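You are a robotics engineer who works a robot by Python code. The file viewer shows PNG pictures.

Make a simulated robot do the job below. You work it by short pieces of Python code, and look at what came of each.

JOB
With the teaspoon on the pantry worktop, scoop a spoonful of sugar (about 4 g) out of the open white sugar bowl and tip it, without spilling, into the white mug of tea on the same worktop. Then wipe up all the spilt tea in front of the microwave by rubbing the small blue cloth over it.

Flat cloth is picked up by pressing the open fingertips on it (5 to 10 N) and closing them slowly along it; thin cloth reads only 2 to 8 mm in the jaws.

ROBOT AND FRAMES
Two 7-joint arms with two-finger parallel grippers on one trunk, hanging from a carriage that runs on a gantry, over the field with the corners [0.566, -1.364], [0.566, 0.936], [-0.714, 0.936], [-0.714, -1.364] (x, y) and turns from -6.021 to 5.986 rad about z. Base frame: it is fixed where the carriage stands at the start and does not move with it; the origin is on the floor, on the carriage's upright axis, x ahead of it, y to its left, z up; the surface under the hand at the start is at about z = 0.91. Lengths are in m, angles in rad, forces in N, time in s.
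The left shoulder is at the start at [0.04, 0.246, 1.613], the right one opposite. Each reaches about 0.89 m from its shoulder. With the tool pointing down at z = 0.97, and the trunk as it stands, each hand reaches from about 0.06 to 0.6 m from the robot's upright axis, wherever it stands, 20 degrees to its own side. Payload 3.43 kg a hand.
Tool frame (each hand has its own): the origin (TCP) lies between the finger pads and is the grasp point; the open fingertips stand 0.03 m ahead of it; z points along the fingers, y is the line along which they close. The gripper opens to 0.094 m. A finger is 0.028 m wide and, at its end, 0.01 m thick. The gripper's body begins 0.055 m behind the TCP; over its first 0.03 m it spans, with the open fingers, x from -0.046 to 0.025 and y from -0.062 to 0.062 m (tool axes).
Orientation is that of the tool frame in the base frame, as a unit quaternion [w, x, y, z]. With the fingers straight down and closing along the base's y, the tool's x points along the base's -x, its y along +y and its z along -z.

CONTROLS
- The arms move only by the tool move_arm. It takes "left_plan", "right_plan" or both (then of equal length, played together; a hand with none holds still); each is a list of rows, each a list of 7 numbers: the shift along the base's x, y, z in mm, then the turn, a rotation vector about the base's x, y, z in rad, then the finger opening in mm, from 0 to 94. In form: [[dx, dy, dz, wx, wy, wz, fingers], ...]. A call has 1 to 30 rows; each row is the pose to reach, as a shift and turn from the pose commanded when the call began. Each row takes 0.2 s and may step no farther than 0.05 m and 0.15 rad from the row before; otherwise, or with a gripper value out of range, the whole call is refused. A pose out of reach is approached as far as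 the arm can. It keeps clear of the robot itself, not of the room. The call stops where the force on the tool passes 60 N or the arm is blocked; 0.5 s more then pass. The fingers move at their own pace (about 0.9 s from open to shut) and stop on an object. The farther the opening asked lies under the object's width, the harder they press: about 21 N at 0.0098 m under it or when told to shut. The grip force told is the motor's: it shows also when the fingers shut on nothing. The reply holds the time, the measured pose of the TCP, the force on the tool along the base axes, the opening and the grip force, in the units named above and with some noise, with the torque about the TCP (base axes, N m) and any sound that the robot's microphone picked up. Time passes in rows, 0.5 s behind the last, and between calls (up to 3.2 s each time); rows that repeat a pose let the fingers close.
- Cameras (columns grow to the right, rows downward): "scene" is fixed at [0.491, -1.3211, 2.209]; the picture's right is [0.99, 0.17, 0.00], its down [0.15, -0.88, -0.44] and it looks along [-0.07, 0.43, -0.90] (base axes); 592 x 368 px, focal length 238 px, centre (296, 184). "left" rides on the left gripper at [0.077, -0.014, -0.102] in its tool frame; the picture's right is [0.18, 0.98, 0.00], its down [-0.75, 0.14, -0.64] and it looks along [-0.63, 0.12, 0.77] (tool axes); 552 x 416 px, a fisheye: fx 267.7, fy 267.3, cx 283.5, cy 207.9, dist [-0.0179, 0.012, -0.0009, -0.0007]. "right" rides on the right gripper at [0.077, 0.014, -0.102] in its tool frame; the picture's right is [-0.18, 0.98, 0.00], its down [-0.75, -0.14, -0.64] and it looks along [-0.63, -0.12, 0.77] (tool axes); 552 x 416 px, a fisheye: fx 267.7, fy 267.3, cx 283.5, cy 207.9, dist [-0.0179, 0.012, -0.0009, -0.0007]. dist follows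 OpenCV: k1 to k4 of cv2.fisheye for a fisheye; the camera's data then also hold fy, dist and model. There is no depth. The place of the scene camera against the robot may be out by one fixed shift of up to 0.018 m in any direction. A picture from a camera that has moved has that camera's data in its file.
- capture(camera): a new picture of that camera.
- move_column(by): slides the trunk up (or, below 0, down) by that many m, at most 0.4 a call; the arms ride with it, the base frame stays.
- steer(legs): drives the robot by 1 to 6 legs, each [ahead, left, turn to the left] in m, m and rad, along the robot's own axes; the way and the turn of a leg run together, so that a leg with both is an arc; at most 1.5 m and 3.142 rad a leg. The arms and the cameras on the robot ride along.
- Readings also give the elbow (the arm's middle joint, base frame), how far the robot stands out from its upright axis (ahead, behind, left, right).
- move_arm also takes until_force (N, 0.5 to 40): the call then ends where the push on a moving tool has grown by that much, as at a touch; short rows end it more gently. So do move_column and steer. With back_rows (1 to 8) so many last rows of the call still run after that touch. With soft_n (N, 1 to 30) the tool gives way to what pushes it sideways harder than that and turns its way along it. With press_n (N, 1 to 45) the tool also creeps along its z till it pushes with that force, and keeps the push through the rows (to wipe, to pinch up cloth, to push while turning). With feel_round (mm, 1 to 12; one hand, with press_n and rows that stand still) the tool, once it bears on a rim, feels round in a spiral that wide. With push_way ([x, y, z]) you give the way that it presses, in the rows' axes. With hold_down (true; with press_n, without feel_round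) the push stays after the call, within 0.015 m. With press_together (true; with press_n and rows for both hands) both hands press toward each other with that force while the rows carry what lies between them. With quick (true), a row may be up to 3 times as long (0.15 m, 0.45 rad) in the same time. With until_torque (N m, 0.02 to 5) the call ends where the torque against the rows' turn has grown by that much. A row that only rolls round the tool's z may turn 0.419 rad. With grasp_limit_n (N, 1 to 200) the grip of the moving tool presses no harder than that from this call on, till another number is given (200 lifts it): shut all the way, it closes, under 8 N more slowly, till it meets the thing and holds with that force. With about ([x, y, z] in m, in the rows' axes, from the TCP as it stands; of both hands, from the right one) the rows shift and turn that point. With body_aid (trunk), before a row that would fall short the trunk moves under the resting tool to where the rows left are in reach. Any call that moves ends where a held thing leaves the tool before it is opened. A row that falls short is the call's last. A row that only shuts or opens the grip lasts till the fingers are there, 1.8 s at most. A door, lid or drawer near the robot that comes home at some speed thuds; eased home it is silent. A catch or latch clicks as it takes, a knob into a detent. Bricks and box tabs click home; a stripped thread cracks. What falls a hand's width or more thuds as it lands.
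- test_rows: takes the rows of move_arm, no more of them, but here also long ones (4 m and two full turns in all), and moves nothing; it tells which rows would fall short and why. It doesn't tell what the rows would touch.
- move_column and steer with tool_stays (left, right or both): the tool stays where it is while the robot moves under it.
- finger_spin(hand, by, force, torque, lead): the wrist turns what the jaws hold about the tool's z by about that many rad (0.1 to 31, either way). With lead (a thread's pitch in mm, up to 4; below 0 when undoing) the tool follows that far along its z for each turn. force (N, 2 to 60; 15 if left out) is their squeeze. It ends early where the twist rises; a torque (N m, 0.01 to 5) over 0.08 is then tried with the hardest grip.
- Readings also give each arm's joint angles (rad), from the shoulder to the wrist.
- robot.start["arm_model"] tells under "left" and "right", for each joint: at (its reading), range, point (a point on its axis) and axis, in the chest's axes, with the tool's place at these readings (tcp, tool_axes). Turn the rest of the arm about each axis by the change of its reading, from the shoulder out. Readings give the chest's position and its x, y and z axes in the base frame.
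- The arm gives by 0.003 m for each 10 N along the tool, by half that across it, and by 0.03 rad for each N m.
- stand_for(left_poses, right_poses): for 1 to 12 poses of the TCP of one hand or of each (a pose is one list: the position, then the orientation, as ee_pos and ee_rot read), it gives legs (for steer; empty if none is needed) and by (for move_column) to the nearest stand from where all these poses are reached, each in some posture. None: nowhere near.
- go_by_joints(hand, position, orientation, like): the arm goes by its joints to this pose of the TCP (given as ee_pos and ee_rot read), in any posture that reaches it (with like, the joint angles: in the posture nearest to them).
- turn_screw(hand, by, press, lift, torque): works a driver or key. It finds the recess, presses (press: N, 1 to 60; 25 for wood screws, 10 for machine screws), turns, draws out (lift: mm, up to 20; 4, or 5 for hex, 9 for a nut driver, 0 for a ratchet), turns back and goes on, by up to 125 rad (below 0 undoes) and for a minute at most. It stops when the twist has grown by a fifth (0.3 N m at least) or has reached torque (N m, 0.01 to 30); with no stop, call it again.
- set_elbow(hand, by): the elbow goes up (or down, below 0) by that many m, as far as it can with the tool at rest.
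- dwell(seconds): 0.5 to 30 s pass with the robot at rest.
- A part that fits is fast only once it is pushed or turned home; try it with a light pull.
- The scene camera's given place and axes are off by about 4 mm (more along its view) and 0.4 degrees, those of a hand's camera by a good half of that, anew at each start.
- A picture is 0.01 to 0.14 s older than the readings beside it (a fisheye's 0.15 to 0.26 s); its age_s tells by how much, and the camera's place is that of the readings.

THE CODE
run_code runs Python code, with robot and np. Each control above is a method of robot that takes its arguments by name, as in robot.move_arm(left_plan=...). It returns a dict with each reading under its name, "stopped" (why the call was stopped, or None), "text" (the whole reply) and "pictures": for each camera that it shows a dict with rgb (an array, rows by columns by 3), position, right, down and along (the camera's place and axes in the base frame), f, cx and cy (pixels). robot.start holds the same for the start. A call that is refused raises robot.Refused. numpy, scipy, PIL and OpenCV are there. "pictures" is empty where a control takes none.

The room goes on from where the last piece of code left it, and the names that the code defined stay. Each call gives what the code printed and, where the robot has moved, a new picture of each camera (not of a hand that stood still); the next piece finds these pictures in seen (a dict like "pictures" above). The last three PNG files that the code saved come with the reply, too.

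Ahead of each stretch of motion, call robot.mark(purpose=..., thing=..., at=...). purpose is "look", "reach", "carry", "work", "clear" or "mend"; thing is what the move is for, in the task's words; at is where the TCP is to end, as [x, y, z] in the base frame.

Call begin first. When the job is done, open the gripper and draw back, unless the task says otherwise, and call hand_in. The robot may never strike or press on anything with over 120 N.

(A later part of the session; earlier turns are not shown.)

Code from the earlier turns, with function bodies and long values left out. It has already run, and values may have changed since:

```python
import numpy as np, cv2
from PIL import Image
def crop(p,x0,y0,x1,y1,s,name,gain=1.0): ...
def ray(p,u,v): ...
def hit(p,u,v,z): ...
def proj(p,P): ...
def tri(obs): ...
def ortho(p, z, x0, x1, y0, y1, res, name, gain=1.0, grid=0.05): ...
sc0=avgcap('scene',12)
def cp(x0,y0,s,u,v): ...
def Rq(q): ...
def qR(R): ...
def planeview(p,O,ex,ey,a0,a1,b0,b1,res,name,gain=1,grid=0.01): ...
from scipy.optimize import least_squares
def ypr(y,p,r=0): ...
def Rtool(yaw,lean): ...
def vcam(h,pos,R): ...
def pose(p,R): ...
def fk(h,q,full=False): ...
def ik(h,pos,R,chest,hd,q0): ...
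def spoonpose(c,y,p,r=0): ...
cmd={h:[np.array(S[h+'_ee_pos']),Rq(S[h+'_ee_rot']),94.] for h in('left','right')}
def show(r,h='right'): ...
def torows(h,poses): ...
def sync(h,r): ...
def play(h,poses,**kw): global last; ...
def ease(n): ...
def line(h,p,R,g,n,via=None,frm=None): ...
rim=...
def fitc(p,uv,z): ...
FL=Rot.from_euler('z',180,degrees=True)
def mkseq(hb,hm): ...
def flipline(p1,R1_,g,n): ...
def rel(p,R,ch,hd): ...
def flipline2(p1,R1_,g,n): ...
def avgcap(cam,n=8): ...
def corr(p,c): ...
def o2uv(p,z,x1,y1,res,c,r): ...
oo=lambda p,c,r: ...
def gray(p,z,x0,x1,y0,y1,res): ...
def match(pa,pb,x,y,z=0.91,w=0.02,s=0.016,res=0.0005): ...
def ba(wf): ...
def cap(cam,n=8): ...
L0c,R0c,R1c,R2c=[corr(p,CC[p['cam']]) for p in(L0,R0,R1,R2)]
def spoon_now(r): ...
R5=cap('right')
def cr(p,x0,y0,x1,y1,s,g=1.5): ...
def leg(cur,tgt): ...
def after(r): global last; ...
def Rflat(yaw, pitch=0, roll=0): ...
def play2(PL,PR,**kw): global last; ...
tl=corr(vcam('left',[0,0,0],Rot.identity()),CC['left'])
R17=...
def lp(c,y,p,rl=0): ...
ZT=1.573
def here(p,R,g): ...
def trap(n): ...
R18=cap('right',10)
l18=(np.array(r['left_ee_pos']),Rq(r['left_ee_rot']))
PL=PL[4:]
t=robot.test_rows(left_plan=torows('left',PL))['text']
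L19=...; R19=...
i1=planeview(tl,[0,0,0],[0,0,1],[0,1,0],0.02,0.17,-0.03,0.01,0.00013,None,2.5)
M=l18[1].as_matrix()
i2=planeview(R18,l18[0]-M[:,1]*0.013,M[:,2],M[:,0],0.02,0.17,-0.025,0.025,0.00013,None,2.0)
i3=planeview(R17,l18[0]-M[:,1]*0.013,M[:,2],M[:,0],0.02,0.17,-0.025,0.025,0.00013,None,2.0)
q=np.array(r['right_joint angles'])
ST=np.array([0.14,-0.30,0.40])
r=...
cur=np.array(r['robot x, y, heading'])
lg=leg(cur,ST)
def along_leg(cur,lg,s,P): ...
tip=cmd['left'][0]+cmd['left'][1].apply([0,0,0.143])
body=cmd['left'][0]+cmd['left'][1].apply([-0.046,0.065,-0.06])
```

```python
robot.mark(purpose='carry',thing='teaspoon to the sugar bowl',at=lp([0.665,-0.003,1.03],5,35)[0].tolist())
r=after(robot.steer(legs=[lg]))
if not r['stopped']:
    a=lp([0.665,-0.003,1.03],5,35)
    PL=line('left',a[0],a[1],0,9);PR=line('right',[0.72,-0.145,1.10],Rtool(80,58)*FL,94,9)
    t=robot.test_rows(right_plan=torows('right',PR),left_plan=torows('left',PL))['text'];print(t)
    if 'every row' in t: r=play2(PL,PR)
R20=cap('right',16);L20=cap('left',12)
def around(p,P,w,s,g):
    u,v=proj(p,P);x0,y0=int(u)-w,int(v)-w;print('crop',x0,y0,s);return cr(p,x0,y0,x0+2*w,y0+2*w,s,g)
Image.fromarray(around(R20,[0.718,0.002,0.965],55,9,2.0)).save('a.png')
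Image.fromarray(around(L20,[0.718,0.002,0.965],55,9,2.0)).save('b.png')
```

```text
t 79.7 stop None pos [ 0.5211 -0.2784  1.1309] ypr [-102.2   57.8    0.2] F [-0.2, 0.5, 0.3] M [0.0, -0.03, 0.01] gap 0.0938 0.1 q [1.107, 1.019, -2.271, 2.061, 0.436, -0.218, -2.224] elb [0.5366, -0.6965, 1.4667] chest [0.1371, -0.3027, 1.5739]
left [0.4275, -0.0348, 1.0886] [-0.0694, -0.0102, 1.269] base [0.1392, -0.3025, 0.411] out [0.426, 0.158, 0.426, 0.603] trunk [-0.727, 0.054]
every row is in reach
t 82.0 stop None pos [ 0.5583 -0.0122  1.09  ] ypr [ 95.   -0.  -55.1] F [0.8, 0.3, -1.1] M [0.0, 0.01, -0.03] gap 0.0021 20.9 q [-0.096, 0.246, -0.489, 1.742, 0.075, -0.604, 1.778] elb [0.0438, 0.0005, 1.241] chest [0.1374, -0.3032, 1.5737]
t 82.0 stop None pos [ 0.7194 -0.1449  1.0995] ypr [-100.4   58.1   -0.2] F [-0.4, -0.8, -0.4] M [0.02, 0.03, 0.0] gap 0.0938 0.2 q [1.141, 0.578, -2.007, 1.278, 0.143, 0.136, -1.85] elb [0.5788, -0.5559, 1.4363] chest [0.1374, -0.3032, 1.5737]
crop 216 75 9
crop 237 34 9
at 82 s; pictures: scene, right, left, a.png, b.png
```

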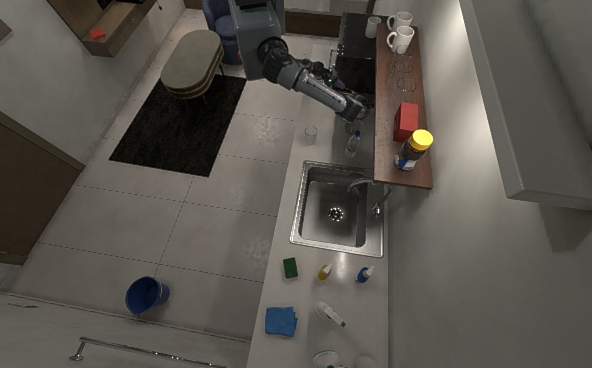

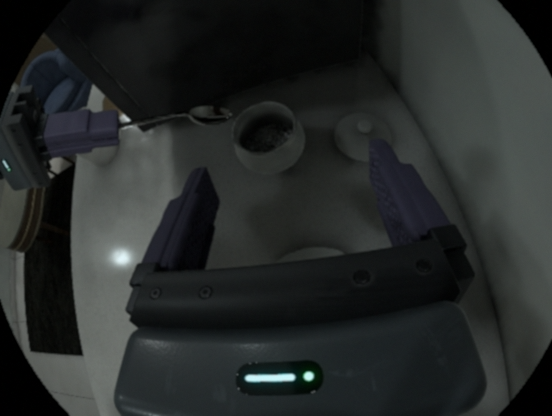

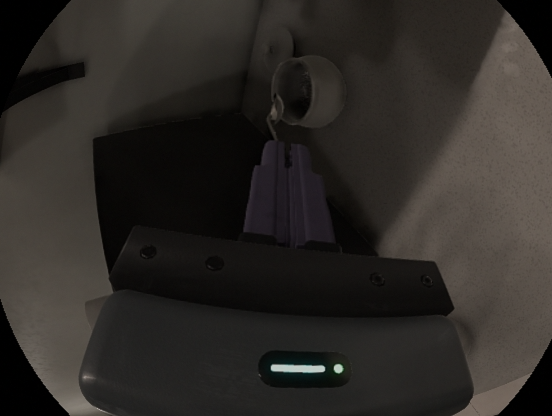

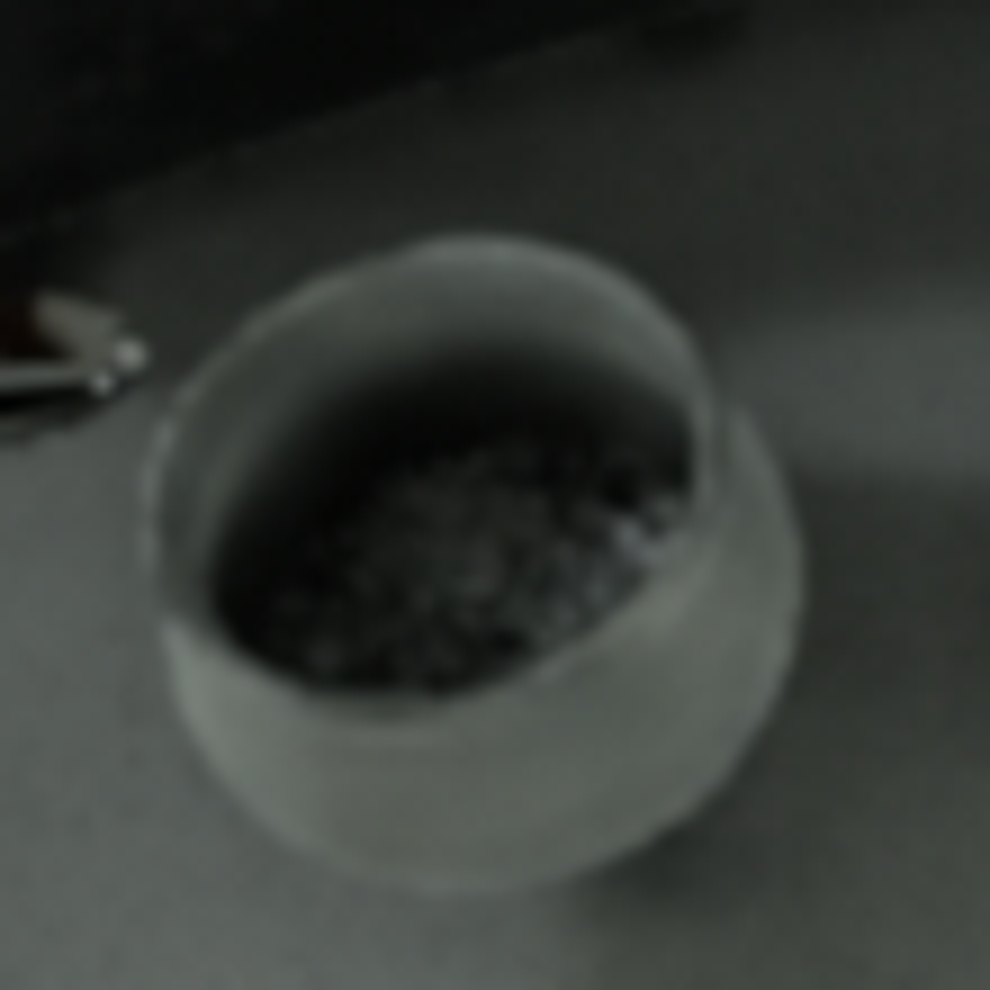

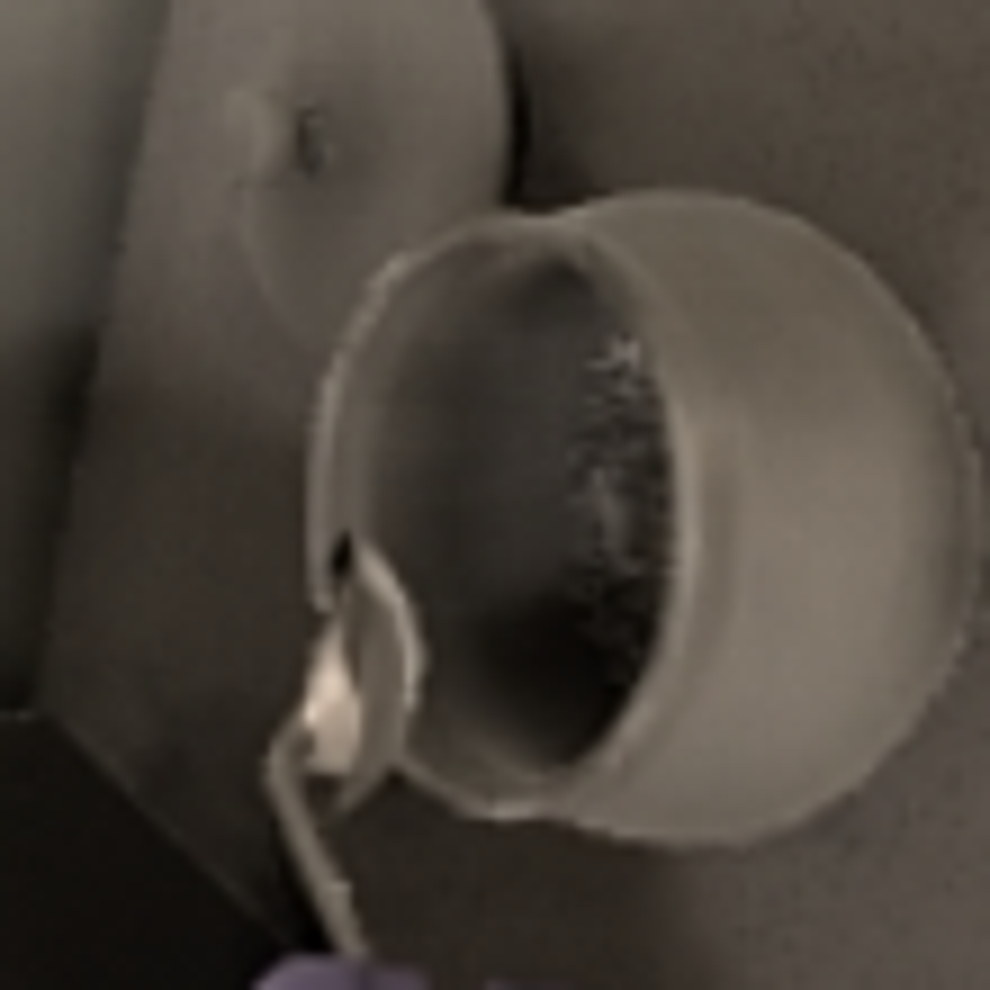

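```python
R20=cap('right',30);L20=cap('left',30)
rimR=[cp(216,75,9,*a) for a in[(480,238),(400,255),(300,295),(215,362),(168,430),(150,510),(160,590),(200,650),(290,712),(380,730),(470,712),(570,662),(650,590),(700,510),(706,420),(680,345),(620,282),(550,248)]]
rimL=[cp(237,34,9,*a) for a in[(520,220),(450,235),(390,275),(335,375),(316,470),(318,570),(420,775),(500,810),(570,790),(640,720),(680,620),(692,520),(682,400),(640,290),(585,232)]]
def fit3(sets,x0):
    def f(x):
        return np.concatenate([np.linalg.norm(np.array([hit(p,u,v,x[2]) for u,v in uv])[:,:2]-x[:2],axis=1)-x[3] for p,uv in sets])
    s=least_squares(f,x0);return s.x,np.std(s.fun)
rim1=[cp(381,139,10,*a) for a in rim]
print(fit3([(R20,rimR),(L20,rimL)],[0.718,0,0.975,0.037]));B,_=fit3([(R20,rimR),(L20,rimL),(R1c,rim1)],[0.718,0,0.975,0.037]);print(B,_)
for z in(0.975,0.98):print(z,fitc(R20,rimR,z),fitc(L20,rimL,z),fitc(R1c,rim1,z))
print('tip tri',tri([(R20,*cp(216,75,9,148,358)),(L20,*cp(237,34,9,345,533))]),'kin',np.array(r['left_ee_pos'])+Rq(r['left_ee_rot']).apply([0.001,-0.0095,0.143]))
print('bright grain',tri([(R20,*cp(216,75,9,630,538)),(L20,*cp(237,34,9,622,352))]))
rows=[]
for p in(R20,L20):
    rows.append(np.hstack([ortho(p,z,0.66,0.78,-0.06,0.06,0.0004,'t.png',5,0.02) for z in(0.935,0.94,0.945,0.95,0.955)]))
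Image.fromarray(np.vstack(rows)).save('a.png')
Image.fromarray(around(R20,[0.718,0.002,0.965],40,12,4.5)).save('b.png')
Image.fromarray(around(L20,[0.718,0.002,0.965],40,12,4.5)).save('c.png')
```

```text
(array([0.7096, 0.0018, 0.9755, 0.0379]), np.float64(0.0020552881836533826))
[0.7093 0.001  0.9746 0.0377] 0.0024542138661317625
0.975 (array([0.71  , 0.0045, 0.0378]), np.float64(0.0007423535112289671)) (array([ 0.7093, -0.0012,  0.0376]), np.float64(0.0005238358301283199)) (array([ 0.7067, -0.0019,  0.0369]), np.float64(0.0005908837900489969))
0.98 (array([0.7103, 0.0006, 0.037 ]), np.float64(0.0007274410191958605)) (array([ 0.7034, -0.0037,  0.0366]), np.float64(0.0005097097029435516)) (array([ 0.6993, -0.004 ,  0.0361]), np.float64(0.0005788847933383029))
tip tri (array([ 0.6855, -0.0057,  1.0169]), [array([0.8, 4.5]), array([-4. ,  3.2])]) kin [ 0.6806 -0.0024  1.0159]
bright grain (array([ 0.7306, -0.0097,  0.949 ]), [array([0.5, 7.7]), array([-6.2,  4.7])])
crop 231 90 12
crop 252 49 12
at 82 s; pictures: a.png, b.png, c.png
```

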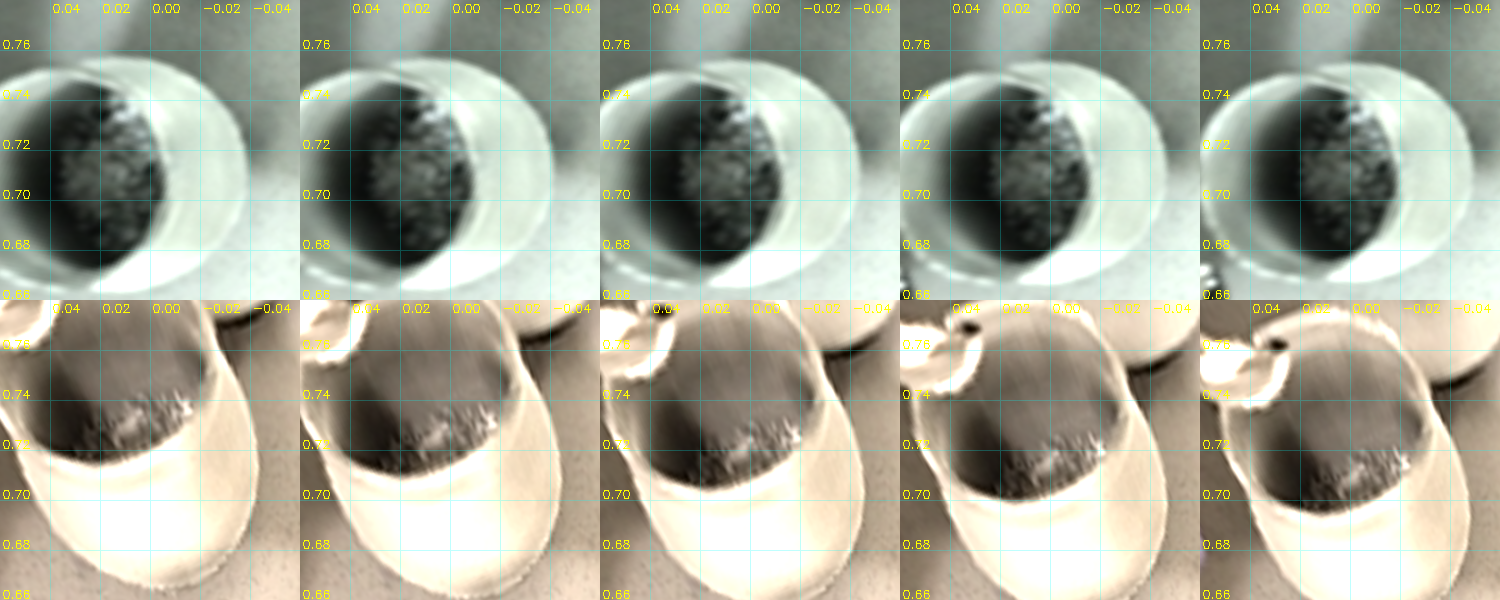

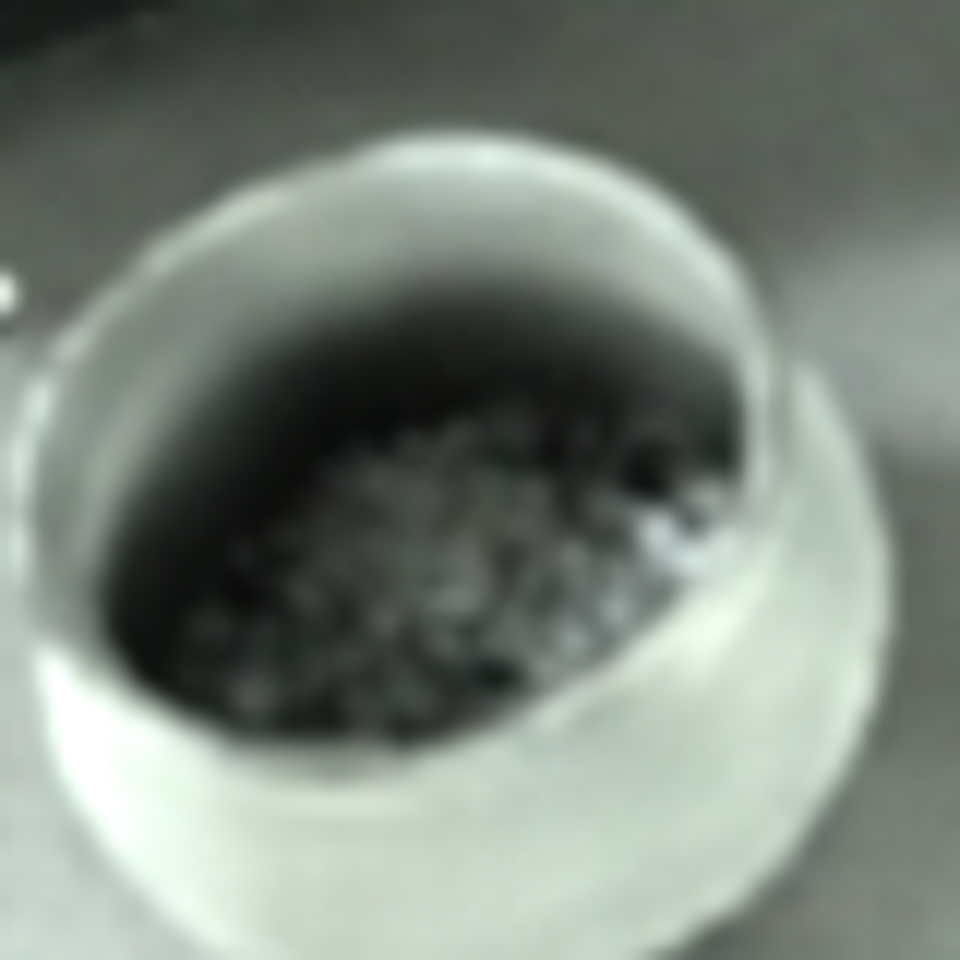

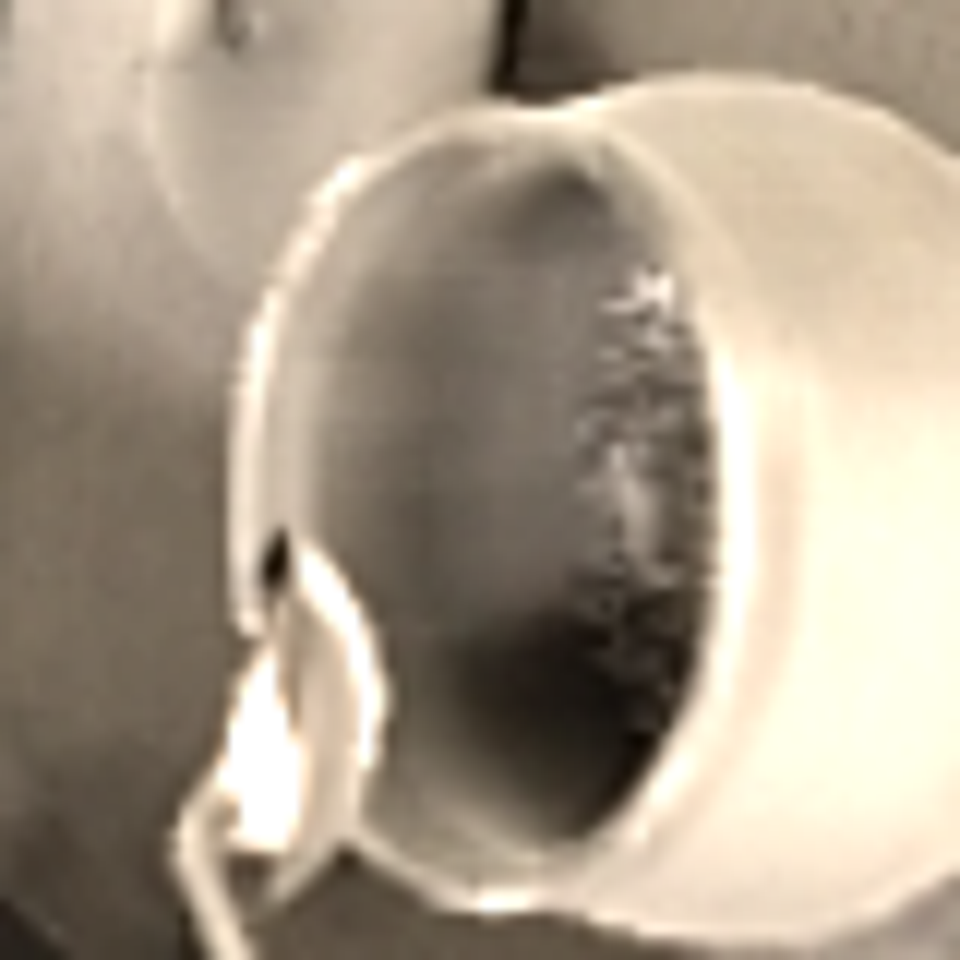

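```python
tipk=np.array(r['left_ee_pos'])+Rq(r['left_ee_rot']).apply([0.001,-0.0095,0.143])
d=ray(R20,*cp(216,75,9,148,358));v=tipk-R20['position'];shift=v-d*(v@d);print('shift',shift)
R20s=dict(R20);R20s['position']=R20['position']+shift
B,sd=fit3([(R20s,rimR),(L20,rimL)],[0.718,0,0.975,0.037]);print(B,sd)
print('bright grain',tri([(R20s,*cp(231,90,12,665,540)),(L20,*cp(252,49,12,650,290))]))
print('patch',tri([(R20s,*cp(231,90,12,430,540)),(L20,*cp(252,49,12,625,490))]))
def sideview(p,c,gain,name=None):
    d=np.array([c[0],c[1],0])-p['position']*[1,1,0];d/=np.linalg.norm(d);ex=np.cross(d,[0,0,1])
    return planeview(p,[c[0],c[1],0.91],ex,[0,0,-1],-0.06,0.06,-0.12,0.04,0.00025,name,gain),d
c1=fitc(R1c,rim1,B[2])[0]
ims=[]
for p,c,g,uv in((L20,B,4,cp(252,49,12,585,480)),(R20s,B,4,cp(231,90,12,410,430)),(R1c,c1,2,cp(381,139,10,368,492))):
    im,d=sideview(p,c,g);ims.append(im)
    print([(z,round(float((hit(p,*uv,z)-[c[0],c[1],0])@d),4)) for z in(0.925,0.93,0.94,0.95,0.955)])
Image.fromarray(np.hstack(ims)).save('a.png')
Image.fromarray(around(R5,[0.712,0.0,0.955],45,10,2.5)).save('b.png')
```

```text
shift [-0.0052 -0.0027 -0.0015]
[ 0.705  -0.0026  0.9787  0.0369] 0.0007007980433077157
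bright grain (array([ 0.7263, -0.0127,  0.951 ]), [array([0.4, 5.9]), array([-4.7,  3.7])])
patch (array([ 0.7056, -0.0034,  0.9609]), [array([0.1, 0.8]), array([-0.7,  0.6])])
[(0.925, 0.0479), (0.93, 0.0419), (0.94, 0.0299), (0.95, 0.0179), (0.955, 0.0119)]
[(0.925, 0.0423), (0.93, 0.0384), (0.94, 0.0306), (0.95, 0.0229), (0.955, 0.019)]
[(0.925, 0.0521), (0.93, 0.0449), (0.94, 0.0305), (0.95, 0.0161), (0.955, 0.0089)]
crop 59 -46 10
at 82 s; pictures: a.png, b.png
```

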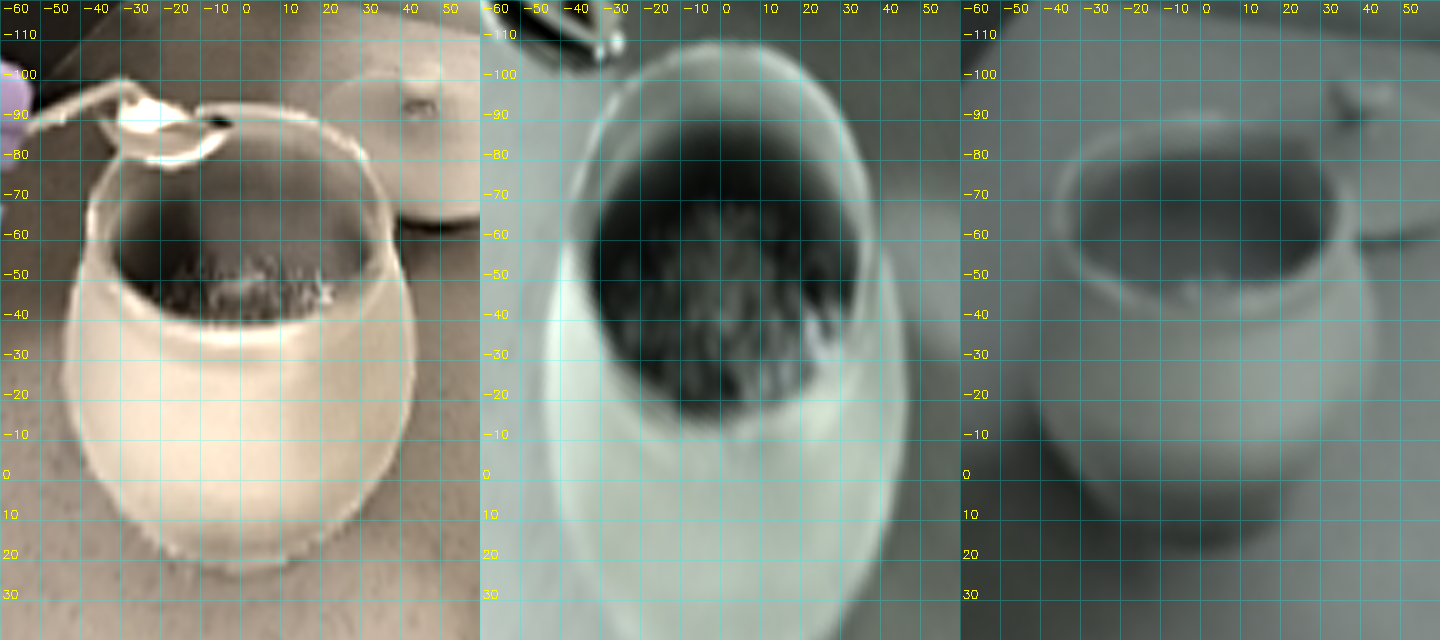

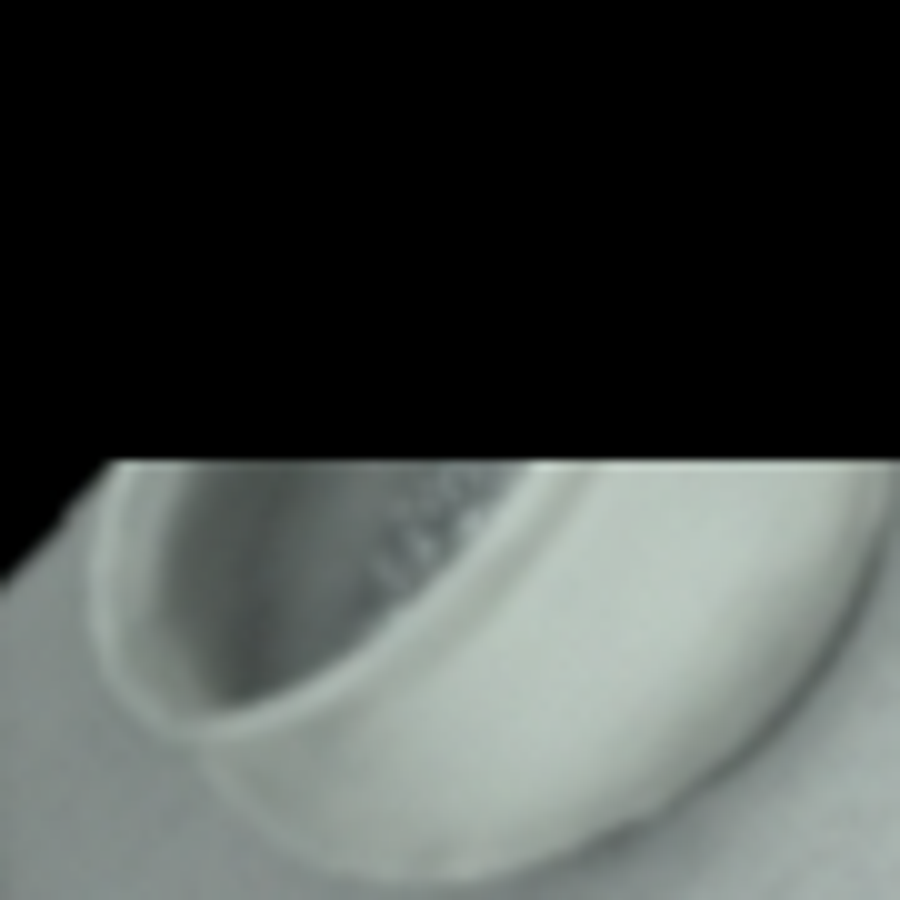

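```python
tipl=np.array([0.001,-0.0095,0.143]);us=ypr(5,0).apply([1,0,0]);Bc=np.array([B[0],B[1],0])
def tp(s,z,p,rl=0):
    R=Rflat(5,p,rl);return Bc+us*s+[0,0,z]-R.apply(tipl),R,0
a=tp(-0.012,0.975,60)
PL=line('left',a[0],a[1],0,7)
print('left cam',a[0]+a[1].apply([0.077,-0.014,-0.102]),'right finger',cmd['right'][0]+cmd['right'][1].apply([0,-0.06,0.03]),cmd['right'][0]+cmd['right'][1].apply([-0.046,-0.065,-0.06]))
t=robot.test_rows(left_plan=torows('left',PL))['text'];print(t)
robot.mark(purpose='work',thing='scoop sugar with the teaspoon',at=tp(0.02,1.0,-4)[0].tolist())
if 'every row' in t: r=play('left',PL)
R21=cap('right',24);L21=cap('left',30)
Image.fromarray(around(R21,[0.712,0.002,0.965],45,10,3)).save('a.png')
Image.fromarray(around(L21,[0.705,-0.002,0.965],55,9,3)).save('b.png')
print(L20['position'],L21['position'])
```

```text
left cam [ 0.5816 -0.0897  1.1894] right finger [ 0.6653 -0.1095  1.0841] [ 0.6429 -0.2078  1.0928]
every row is in reach
t 83.8 stop None pos [ 0.613  -0.0097  1.0947] ypr [ 95.1   0.2 -30. ] F [0.0, -0.6, 0.2] M [0.01, 0.01, 0.02] gap 0.0021 21.5 q [0.18, 0.04, -0.363, 1.545, -0.19, -1.169, 1.826] elb [0.1543, -0.0232, 1.2467] chest [0.1374, -0.3031, 1.5737]
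crop 221 86 10
crop 211 42 9
[ 0.4899 -0.0956  1.1604] [ 0.5785 -0.0911  1.1908]
at 84 s; pictures: scene, left, a.png, b.png
```

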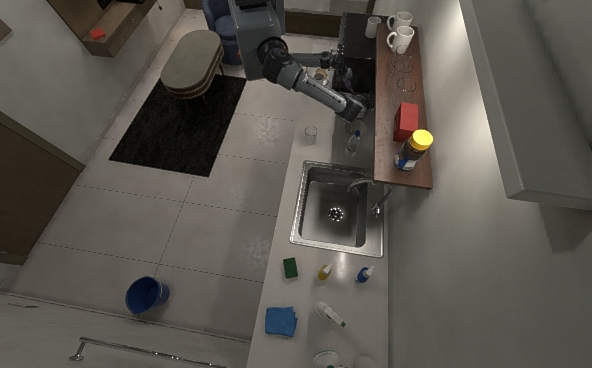

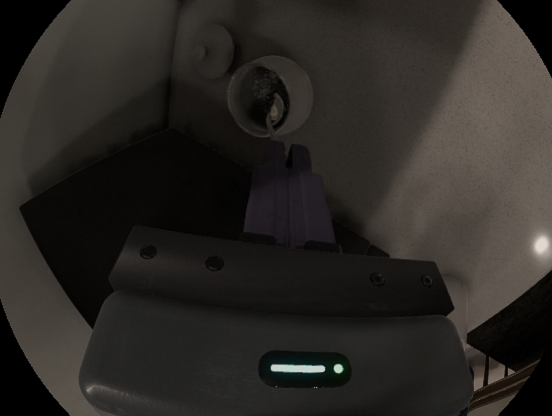

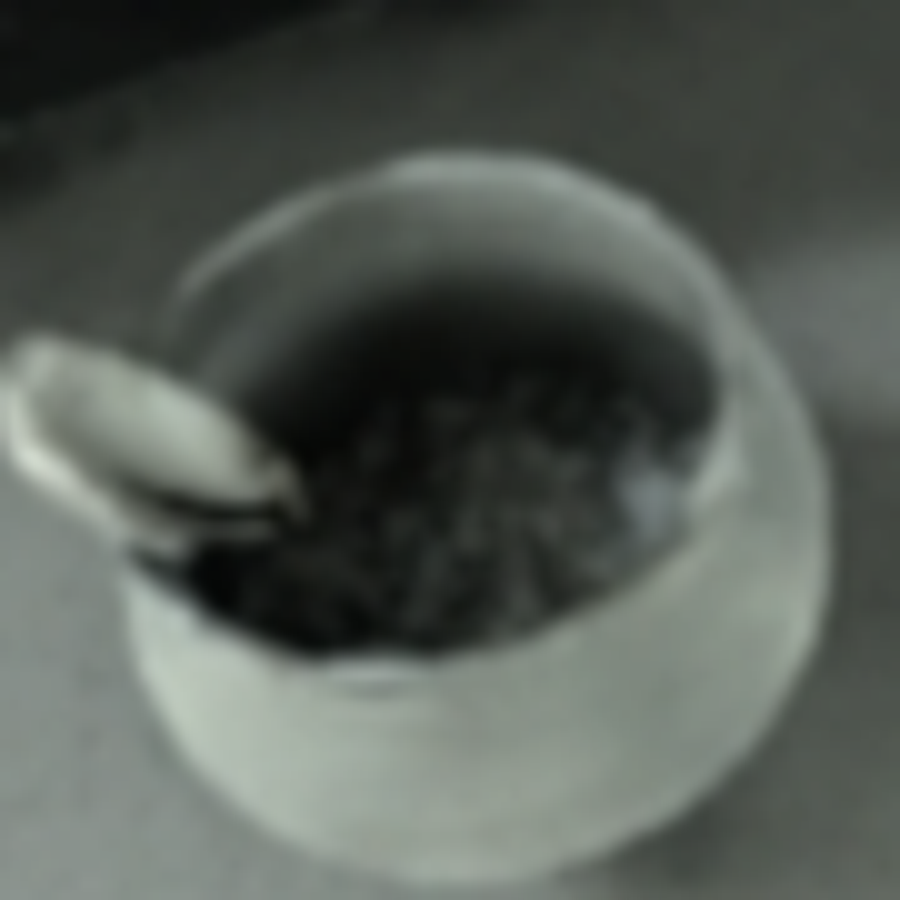

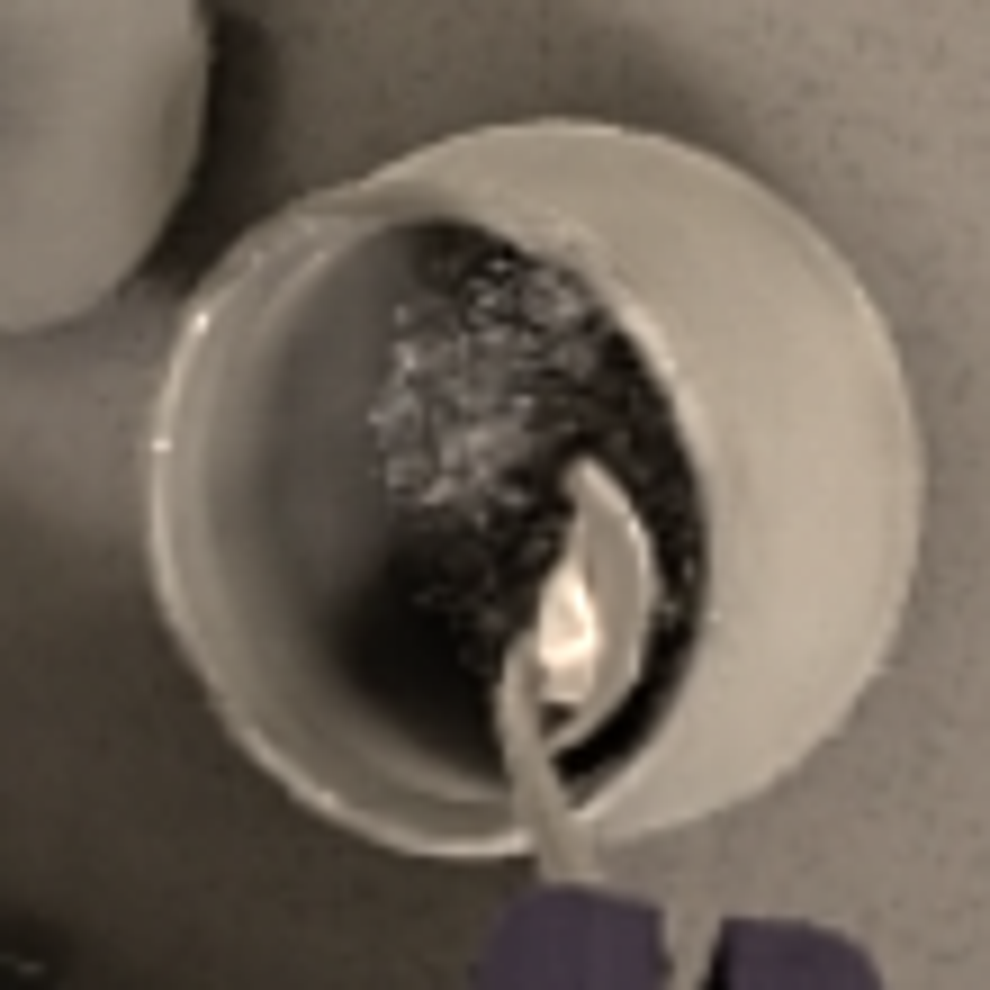

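```python
rimL2=[cp(211,42,9,*a) for a in[(203,320),(161,444),(156,520),(185,630),(250,735),(328,797),(400,838),(470,852),(610,790),(680,705),(717,615),(722,500),(680,370),(635,315),(570,240),(300,212),(245,255)]]
for z in(0.975,0.9787,0.982):print(z,fitc(L21,rimL2,z),fitc(L20,rimL,z))
tipk=np.array(r['left_ee_pos'])+Rq(r['left_ee_rot']).apply(tipl);print('tipk',tipk,proj(L21,tipk),cp(211,42,9,582,458),proj(R20s,tipk),cp(221,86,10,308,515))
for z in(0.93,0.94,0.95):
    P_=hit(L21,*cp(211,42,9,372,420),z);c=fitc(L21,rimL2,0.9787)[0];print(z,np.linalg.norm(P_[:2]-c[:2]))
rows=[]
for p in(L20,L21):
    rows.append(np.hstack([ortho(p,z,0.66,0.76,-0.05,0.05,0.0003,'t.png',4.5,0.02) for z in(0.935,0.943,0.951,0.959)]))
Image.fromarray(np.vstack(rows)).save('a.png')
```

```text
0.975 (array([0.709 , 0.0004, 0.0373]), np.float64(0.0004976033226215447)) (array([ 0.7093, -0.0012,  0.0376]), np.float64(0.0005238358301283199))
0.9787 (array([ 0.7068, -0.0011,  0.0367]), np.float64(0.0004890715102841272)) (array([ 0.7049, -0.0031,  0.0368]), np.float64(0.0005133824960115913))
0.982 (array([ 0.7048, -0.0025,  0.0361]), np.float64(0.00048146205603723653)) (array([ 0.701 , -0.0047,  0.0361]), np.float64(0.0005040592520696479))
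tipk [ 0.6926 -0.004   0.9756] [271.3867 101.6116] (275.1666666666667, 92.38888888888889) [253.0554 132.5142] (251.3, 137.0)
0.93 0.04113671048377837
0.94 0.03405507274537575
0.95 0.027195320201927192
at 84 s; pictures: t.png, a.png
```

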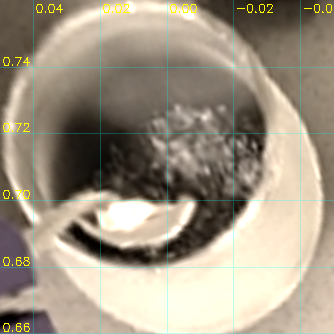

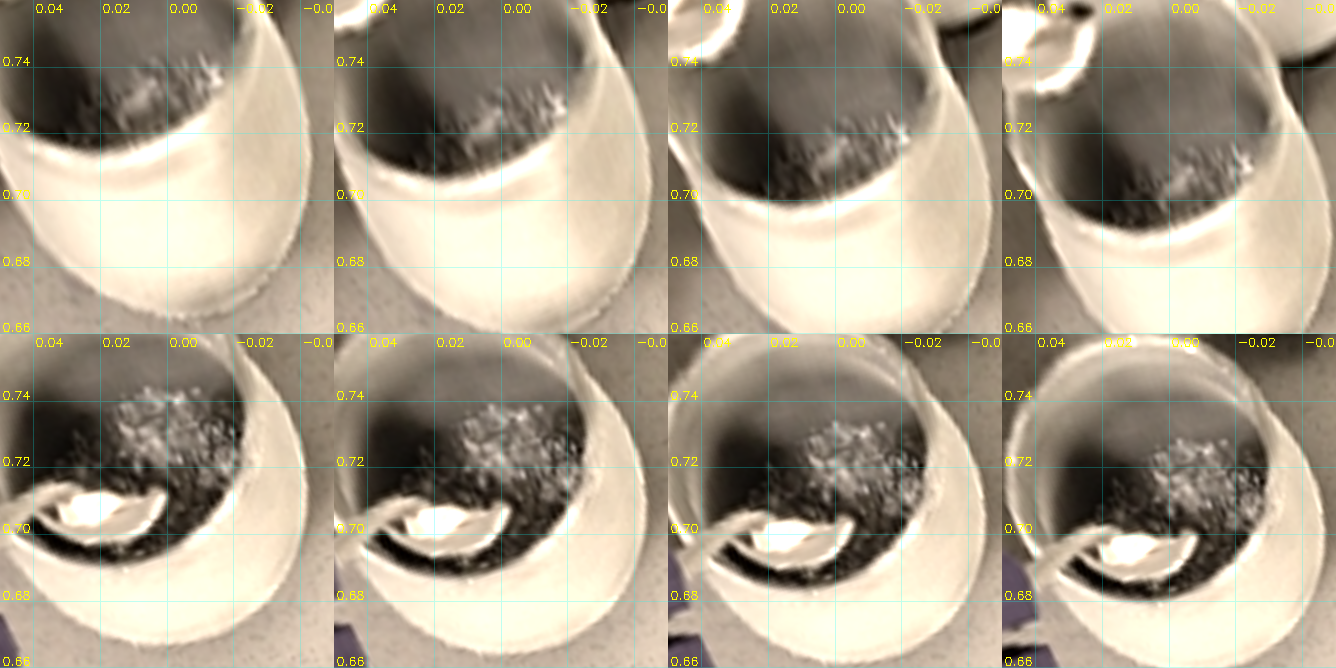

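```python
ZR=0.9765
oL20=[cp(237,34,9,*a) for a in[(560,212),(620,195),(690,190),(780,208),(860,255),(930,340),(968,430),(980,520),(968,610),(925,705),(850,790),(780,832),(700,846),(620,836),(570,818)]]
oL21=[cp(211,42,9,*a) for a in[(380,172),(470,132),(570,118),(680,140),(780,195),(860,285),(910,385),(922,480),(905,590),(860,690),(780,778),(690,828),(620,845)]]
oR1=[cp(381,139,10,*a) for a in[(185,610),(135,540),(113,465),(135,390),(168,285),(220,220),(290,182),(360,172),(440,192),(530,245),(575,310)]]
cs_={id(L20):fitc(L20,rimL,ZR)[0],id(L21):fitc(L21,rimL2,ZR)[0],id(R1c):fitc(R1c,rim1,ZR)[0]}
for z in np.arange(0.91,0.976,0.005):
    print(round(z,3),[round(min(np.linalg.norm(hit(p,*uv,z)[:2]-cs_[id(p)][:2]) for uv in o),4) for p,o in((L20,oL20),(L21,oL21),(R1c,oR1))])
Bc=np.array([*cs_[id(L21)][:2],0]);print(Bc)
```

```text
0.91 [np.float64(0.0209), np.float64(0.0298), np.float64(0.0229)]
0.915 [np.float64(0.0252), np.float64(0.032), np.float64(0.0271)]
0.92 [np.float64(0.0295), np.float64(0.0343), np.float64(0.0312)]
0.925 [np.float64(0.0338), np.float64(0.0365), np.float64(0.0344)]
0.93 [np.float64(0.0378), np.float64(0.0387), np.float64(0.036)]
0.935 [np.float64(0.041), np.float64(0.0407), np.float64(0.0386)]
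0.94 [np.float64(0.0428), np.float64(0.0425), np.float64(0.042)]
0.945 [np.float64(0.0436), np.float64(0.044), np.float64(0.0436)]
0.95 [np.float64(0.0432), np.float64(0.0438), np.float64(0.0435)]
0.955 [np.float64(0.042), np.float64(0.0427), np.float64(0.0437)]
0.96 [np.float64(0.0403), np.float64(0.0414), np.float64(0.0411)]
0.965 [np.float64(0.0388), np.float64(0.0404), np.float64(0.0397)]
0.97 [np.float64(0.0383), np.float64(0.0397), np.float64(0.0397)]
0.975 [np.float64(0.0388), np.float64(0.0394), np.float64(0.0411)]
[ 0.7081 -0.0002  0.    ]
at 84 s; pictures: none, as the robot has not moved
```

```python
from scipy.spatial import cKDTree
inner=np.array([(0,0.915),(0.019,0.915),(0.025,0.92),(0.029,0.925),(0.0328,0.93),(0.036,0.935),(0.0385,0.94),(0.040,0.947),(0.0385,0.955),(0.0355,0.962),(0.0335,0.968),(0.0345,0.974),(0.036,0.9772),(0.0385,0.9765)])
outer=np.array([(0.0375,0.968),(0.042,0.955),(0.0436,0.945),(0.037,0.93),(0.021,0.91),(0,0.91)])
poly=np.vstack([inner,outer])
def dens(P,h=0.0003): return np.vstack([np.linspace(a,b,max(2,int(np.linalg.norm(b-a)/h))) for a,b in zip(P[:-1],P[1:])])
tree=cKDTree(dens(poly));polyc=(poly*1000).astype(np.float32)
sp=[]
for z,u in dens(np.array([(30,-0.5),(60,6),(85,11),(95,11.5),(100,10),(105,5.5),(112,2.5),(120,1.5),(130,3),(138,6),(143,9.5)],float),1.0): sp.append((1,-u,z))
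for z,w in dens(np.array([(100,2),(103,8),(110,12.5),(118,13.7),(126,12.8),(134,10),(140,6),(143,1)],float),1.5):
    u=13-(z-100)*3.5/43;sp+=[(1+w,-u,z),(1-w,-u,z)]
for z,y in dens(np.array([(30,0),(30,11.5),(8,12),(8,16),(-40,20)],float),2): sp+=[(0,y,z),(14,y,z),(-14,y,z)]
sp=np.array(sp)/1000;isb=sp[:,2]>0.118
def clear(a):
    W=a[0]+a[1].apply(sp);rz=np.c_[np.linalg.norm(W[:,:2]-Bc[:2],axis=1),W[:,2]];d=tree.query(rz)[0]
    for i in np.where(d<0.004)[0]:
        if cv2.pointPolygonTest(polyc,(float(rz[i,0]*1000),float(rz[i,1]*1000)),False)>0:d[i]*=-1
    return d[isb].min(),d[~isb].min()
tab=[]
for z in(0.919,0.922,0.925,0.928,0.932,0.936,0.941,0.947,0.953,0.96,0.967,0.974,0.981,0.988):
    s=0.01;p=60
    for it in range(3):
        while clear(tp(s+0.0005,z,p))[0]>0.0025 and s<(0.04 if z<0.965 else 0.030):s+=0.0005
        while clear(tp(s,z,p-0.5))[1]>0.0025 and p>-4:p-=0.5
    tab.append((s,z,p));print(round(s,4),z,p,np.round(clear(tp(s,z,p)),4))
def draw(path,name):
    im=np.full((800,900,3),255,np.uint8);f=lambda s,z:(int(500+s*6000),int(780-(z-0.905)*6000))
    for sg in(1,-1):cv2.fillPoly(im,[np.array([f(sg*a,b) for a,b in poly])],(170,170,170))
    cv2.line(im,f(-0.035,0.933),f(0.035,0.933),(0,150,0),1)
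    for k,a in enumerate(path):
        for W in a[0]+a[1].apply(sp):cv2.circle(im,f((W-Bc)@us,W[2]),1,(int(255*k/len(path)),0,255-int(255*k/len(path))),-1)
    Image.fromarray(im).save(name)
draw([tp(*a) for a in [(-0.012,0.975,60),(-0.018,0.94,72),(-0.012,0.922,74),(0.002,0.919,65)]+tab[::2]],'a.png')
```

```text
0.0195 0.919 50.5 [0.0027 0.0028]
0.023 0.922 47.5 [0.0028 0.0031]
0.0255 0.925 44.5 [0.0027 0.0028]
0.028 0.928 41.5 [0.0026 0.0025]
0.031 0.932 38.0 [0.0026 0.0026]
0.0335 0.936 35.0 [0.0026 0.0031]
0.036 0.941 31.0 [0.0026 0.003 ]
0.037 0.947 26.5 [0.0029 0.0029]
0.036 0.953 22.5 [0.0028 0.0031]
0.0335 0.96 17.0 [0.0026 0.0027]
0.03 0.967 11.5 [0.0036 0.0029]
0.03 0.974 5.5 [0.0044 0.003 ]
0.03 0.981 -0.5 [0.0071 0.0031]
0.03 0.988 -4.0 [0.0122 0.0058]
at 84 s; pictures: a.png
```

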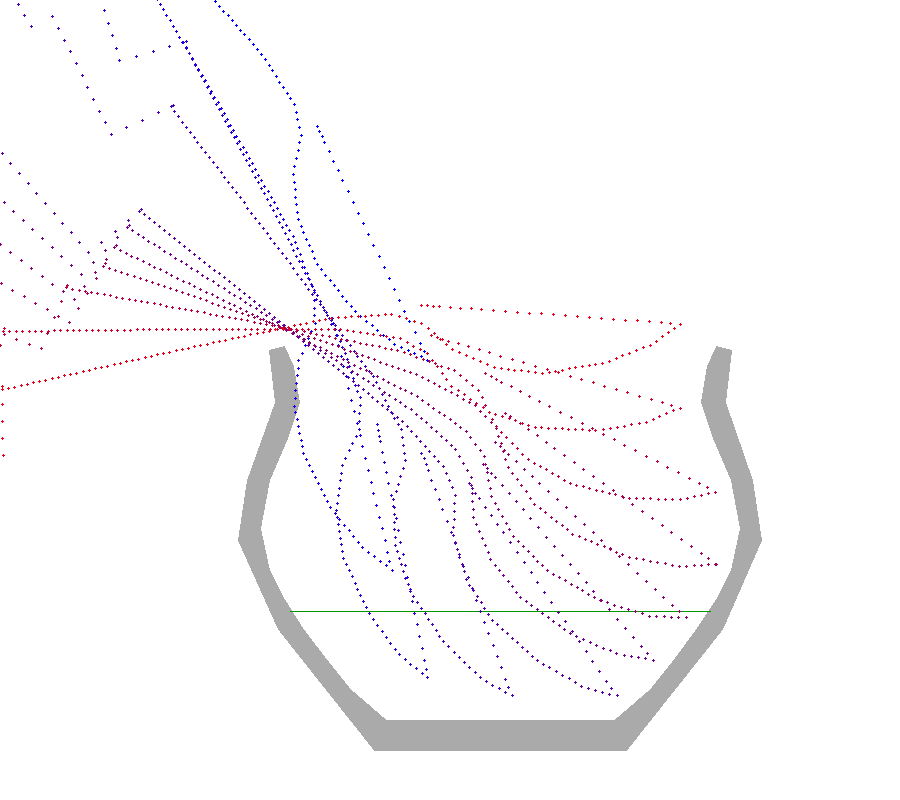

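```python
keys=[(-0.011,0.971,61),(-0.009,0.962,64),(-0.008,0.951,67),(-0.008,0.941,69.5),(-0.008,0.933,71),(-0.008,0.927,72),(-0.008,0.9235,72),(-0.008,0.9215,72)]
PL=[tp(*k) for k in keys];print([np.round(clear(a),4) for a in PL])
a=PL[-1];print('left cam',a[0]+a[1].apply([0.077,-0.014,-0.102]),'right cam',R21['position'])
t=robot.test_rows(left_plan=torows('left',PL+[tp(*k) for k in tab]))['text'];print(t)
if 'every row' in t: r=play('left',PL,until_force=3)
def both(w=50,g=3,n=20,P=None):
    Ra=cap('right',n);La=cap('left',n)
    Image.fromarray(around(Ra,[0.712,0.002,0.965] if P is None else P,w-5,10,g)).save('a.png')
    Image.fromarray(around(La,[0.705,-0.002,0.965] if P is None else P,w+5,9,g)).save('b.png');return Ra,La
R22,L22=both(g=3.5)
print(np.array(r['left_ee_pos'])+Rq(r['left_ee_rot']).apply(tipl))
```

```text
[array([0.0116, 0.0136]), array([0.0096, 0.0099]), array([0.0091, 0.0084]), array([0.0114, 0.0081]), array([0.0147, 0.0094]), array([0.012 , 0.0114]), array([0.0085, 0.011 ]), array([0.0065, 0.01  ])]
left cam [ 0.6356 -0.0828  1.1559] right cam [ 0.7224 -0.1885  1.2238]
every row is in reach
t 86.6 stop None pos [ 0.6474 -0.0058  1.0572] ypr [ 95.1  -0.  -17.9] F [0.0, 0.0, 0.5] M [0.01, -0.03, 0.01] gap 0.0021 21.0 q [0.386, -0.059, -0.33, 1.18, -0.197, -1.243, 1.787] elb [0.2329, -0.0252, 1.2732] chest [0.1375, -0.3032, 1.5737]
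crop 220 86 10
crop 193 56 9
[ 0.7003 -0.0021  0.9241]
at 94 s; pictures: scene, left, a.png, b.png
```

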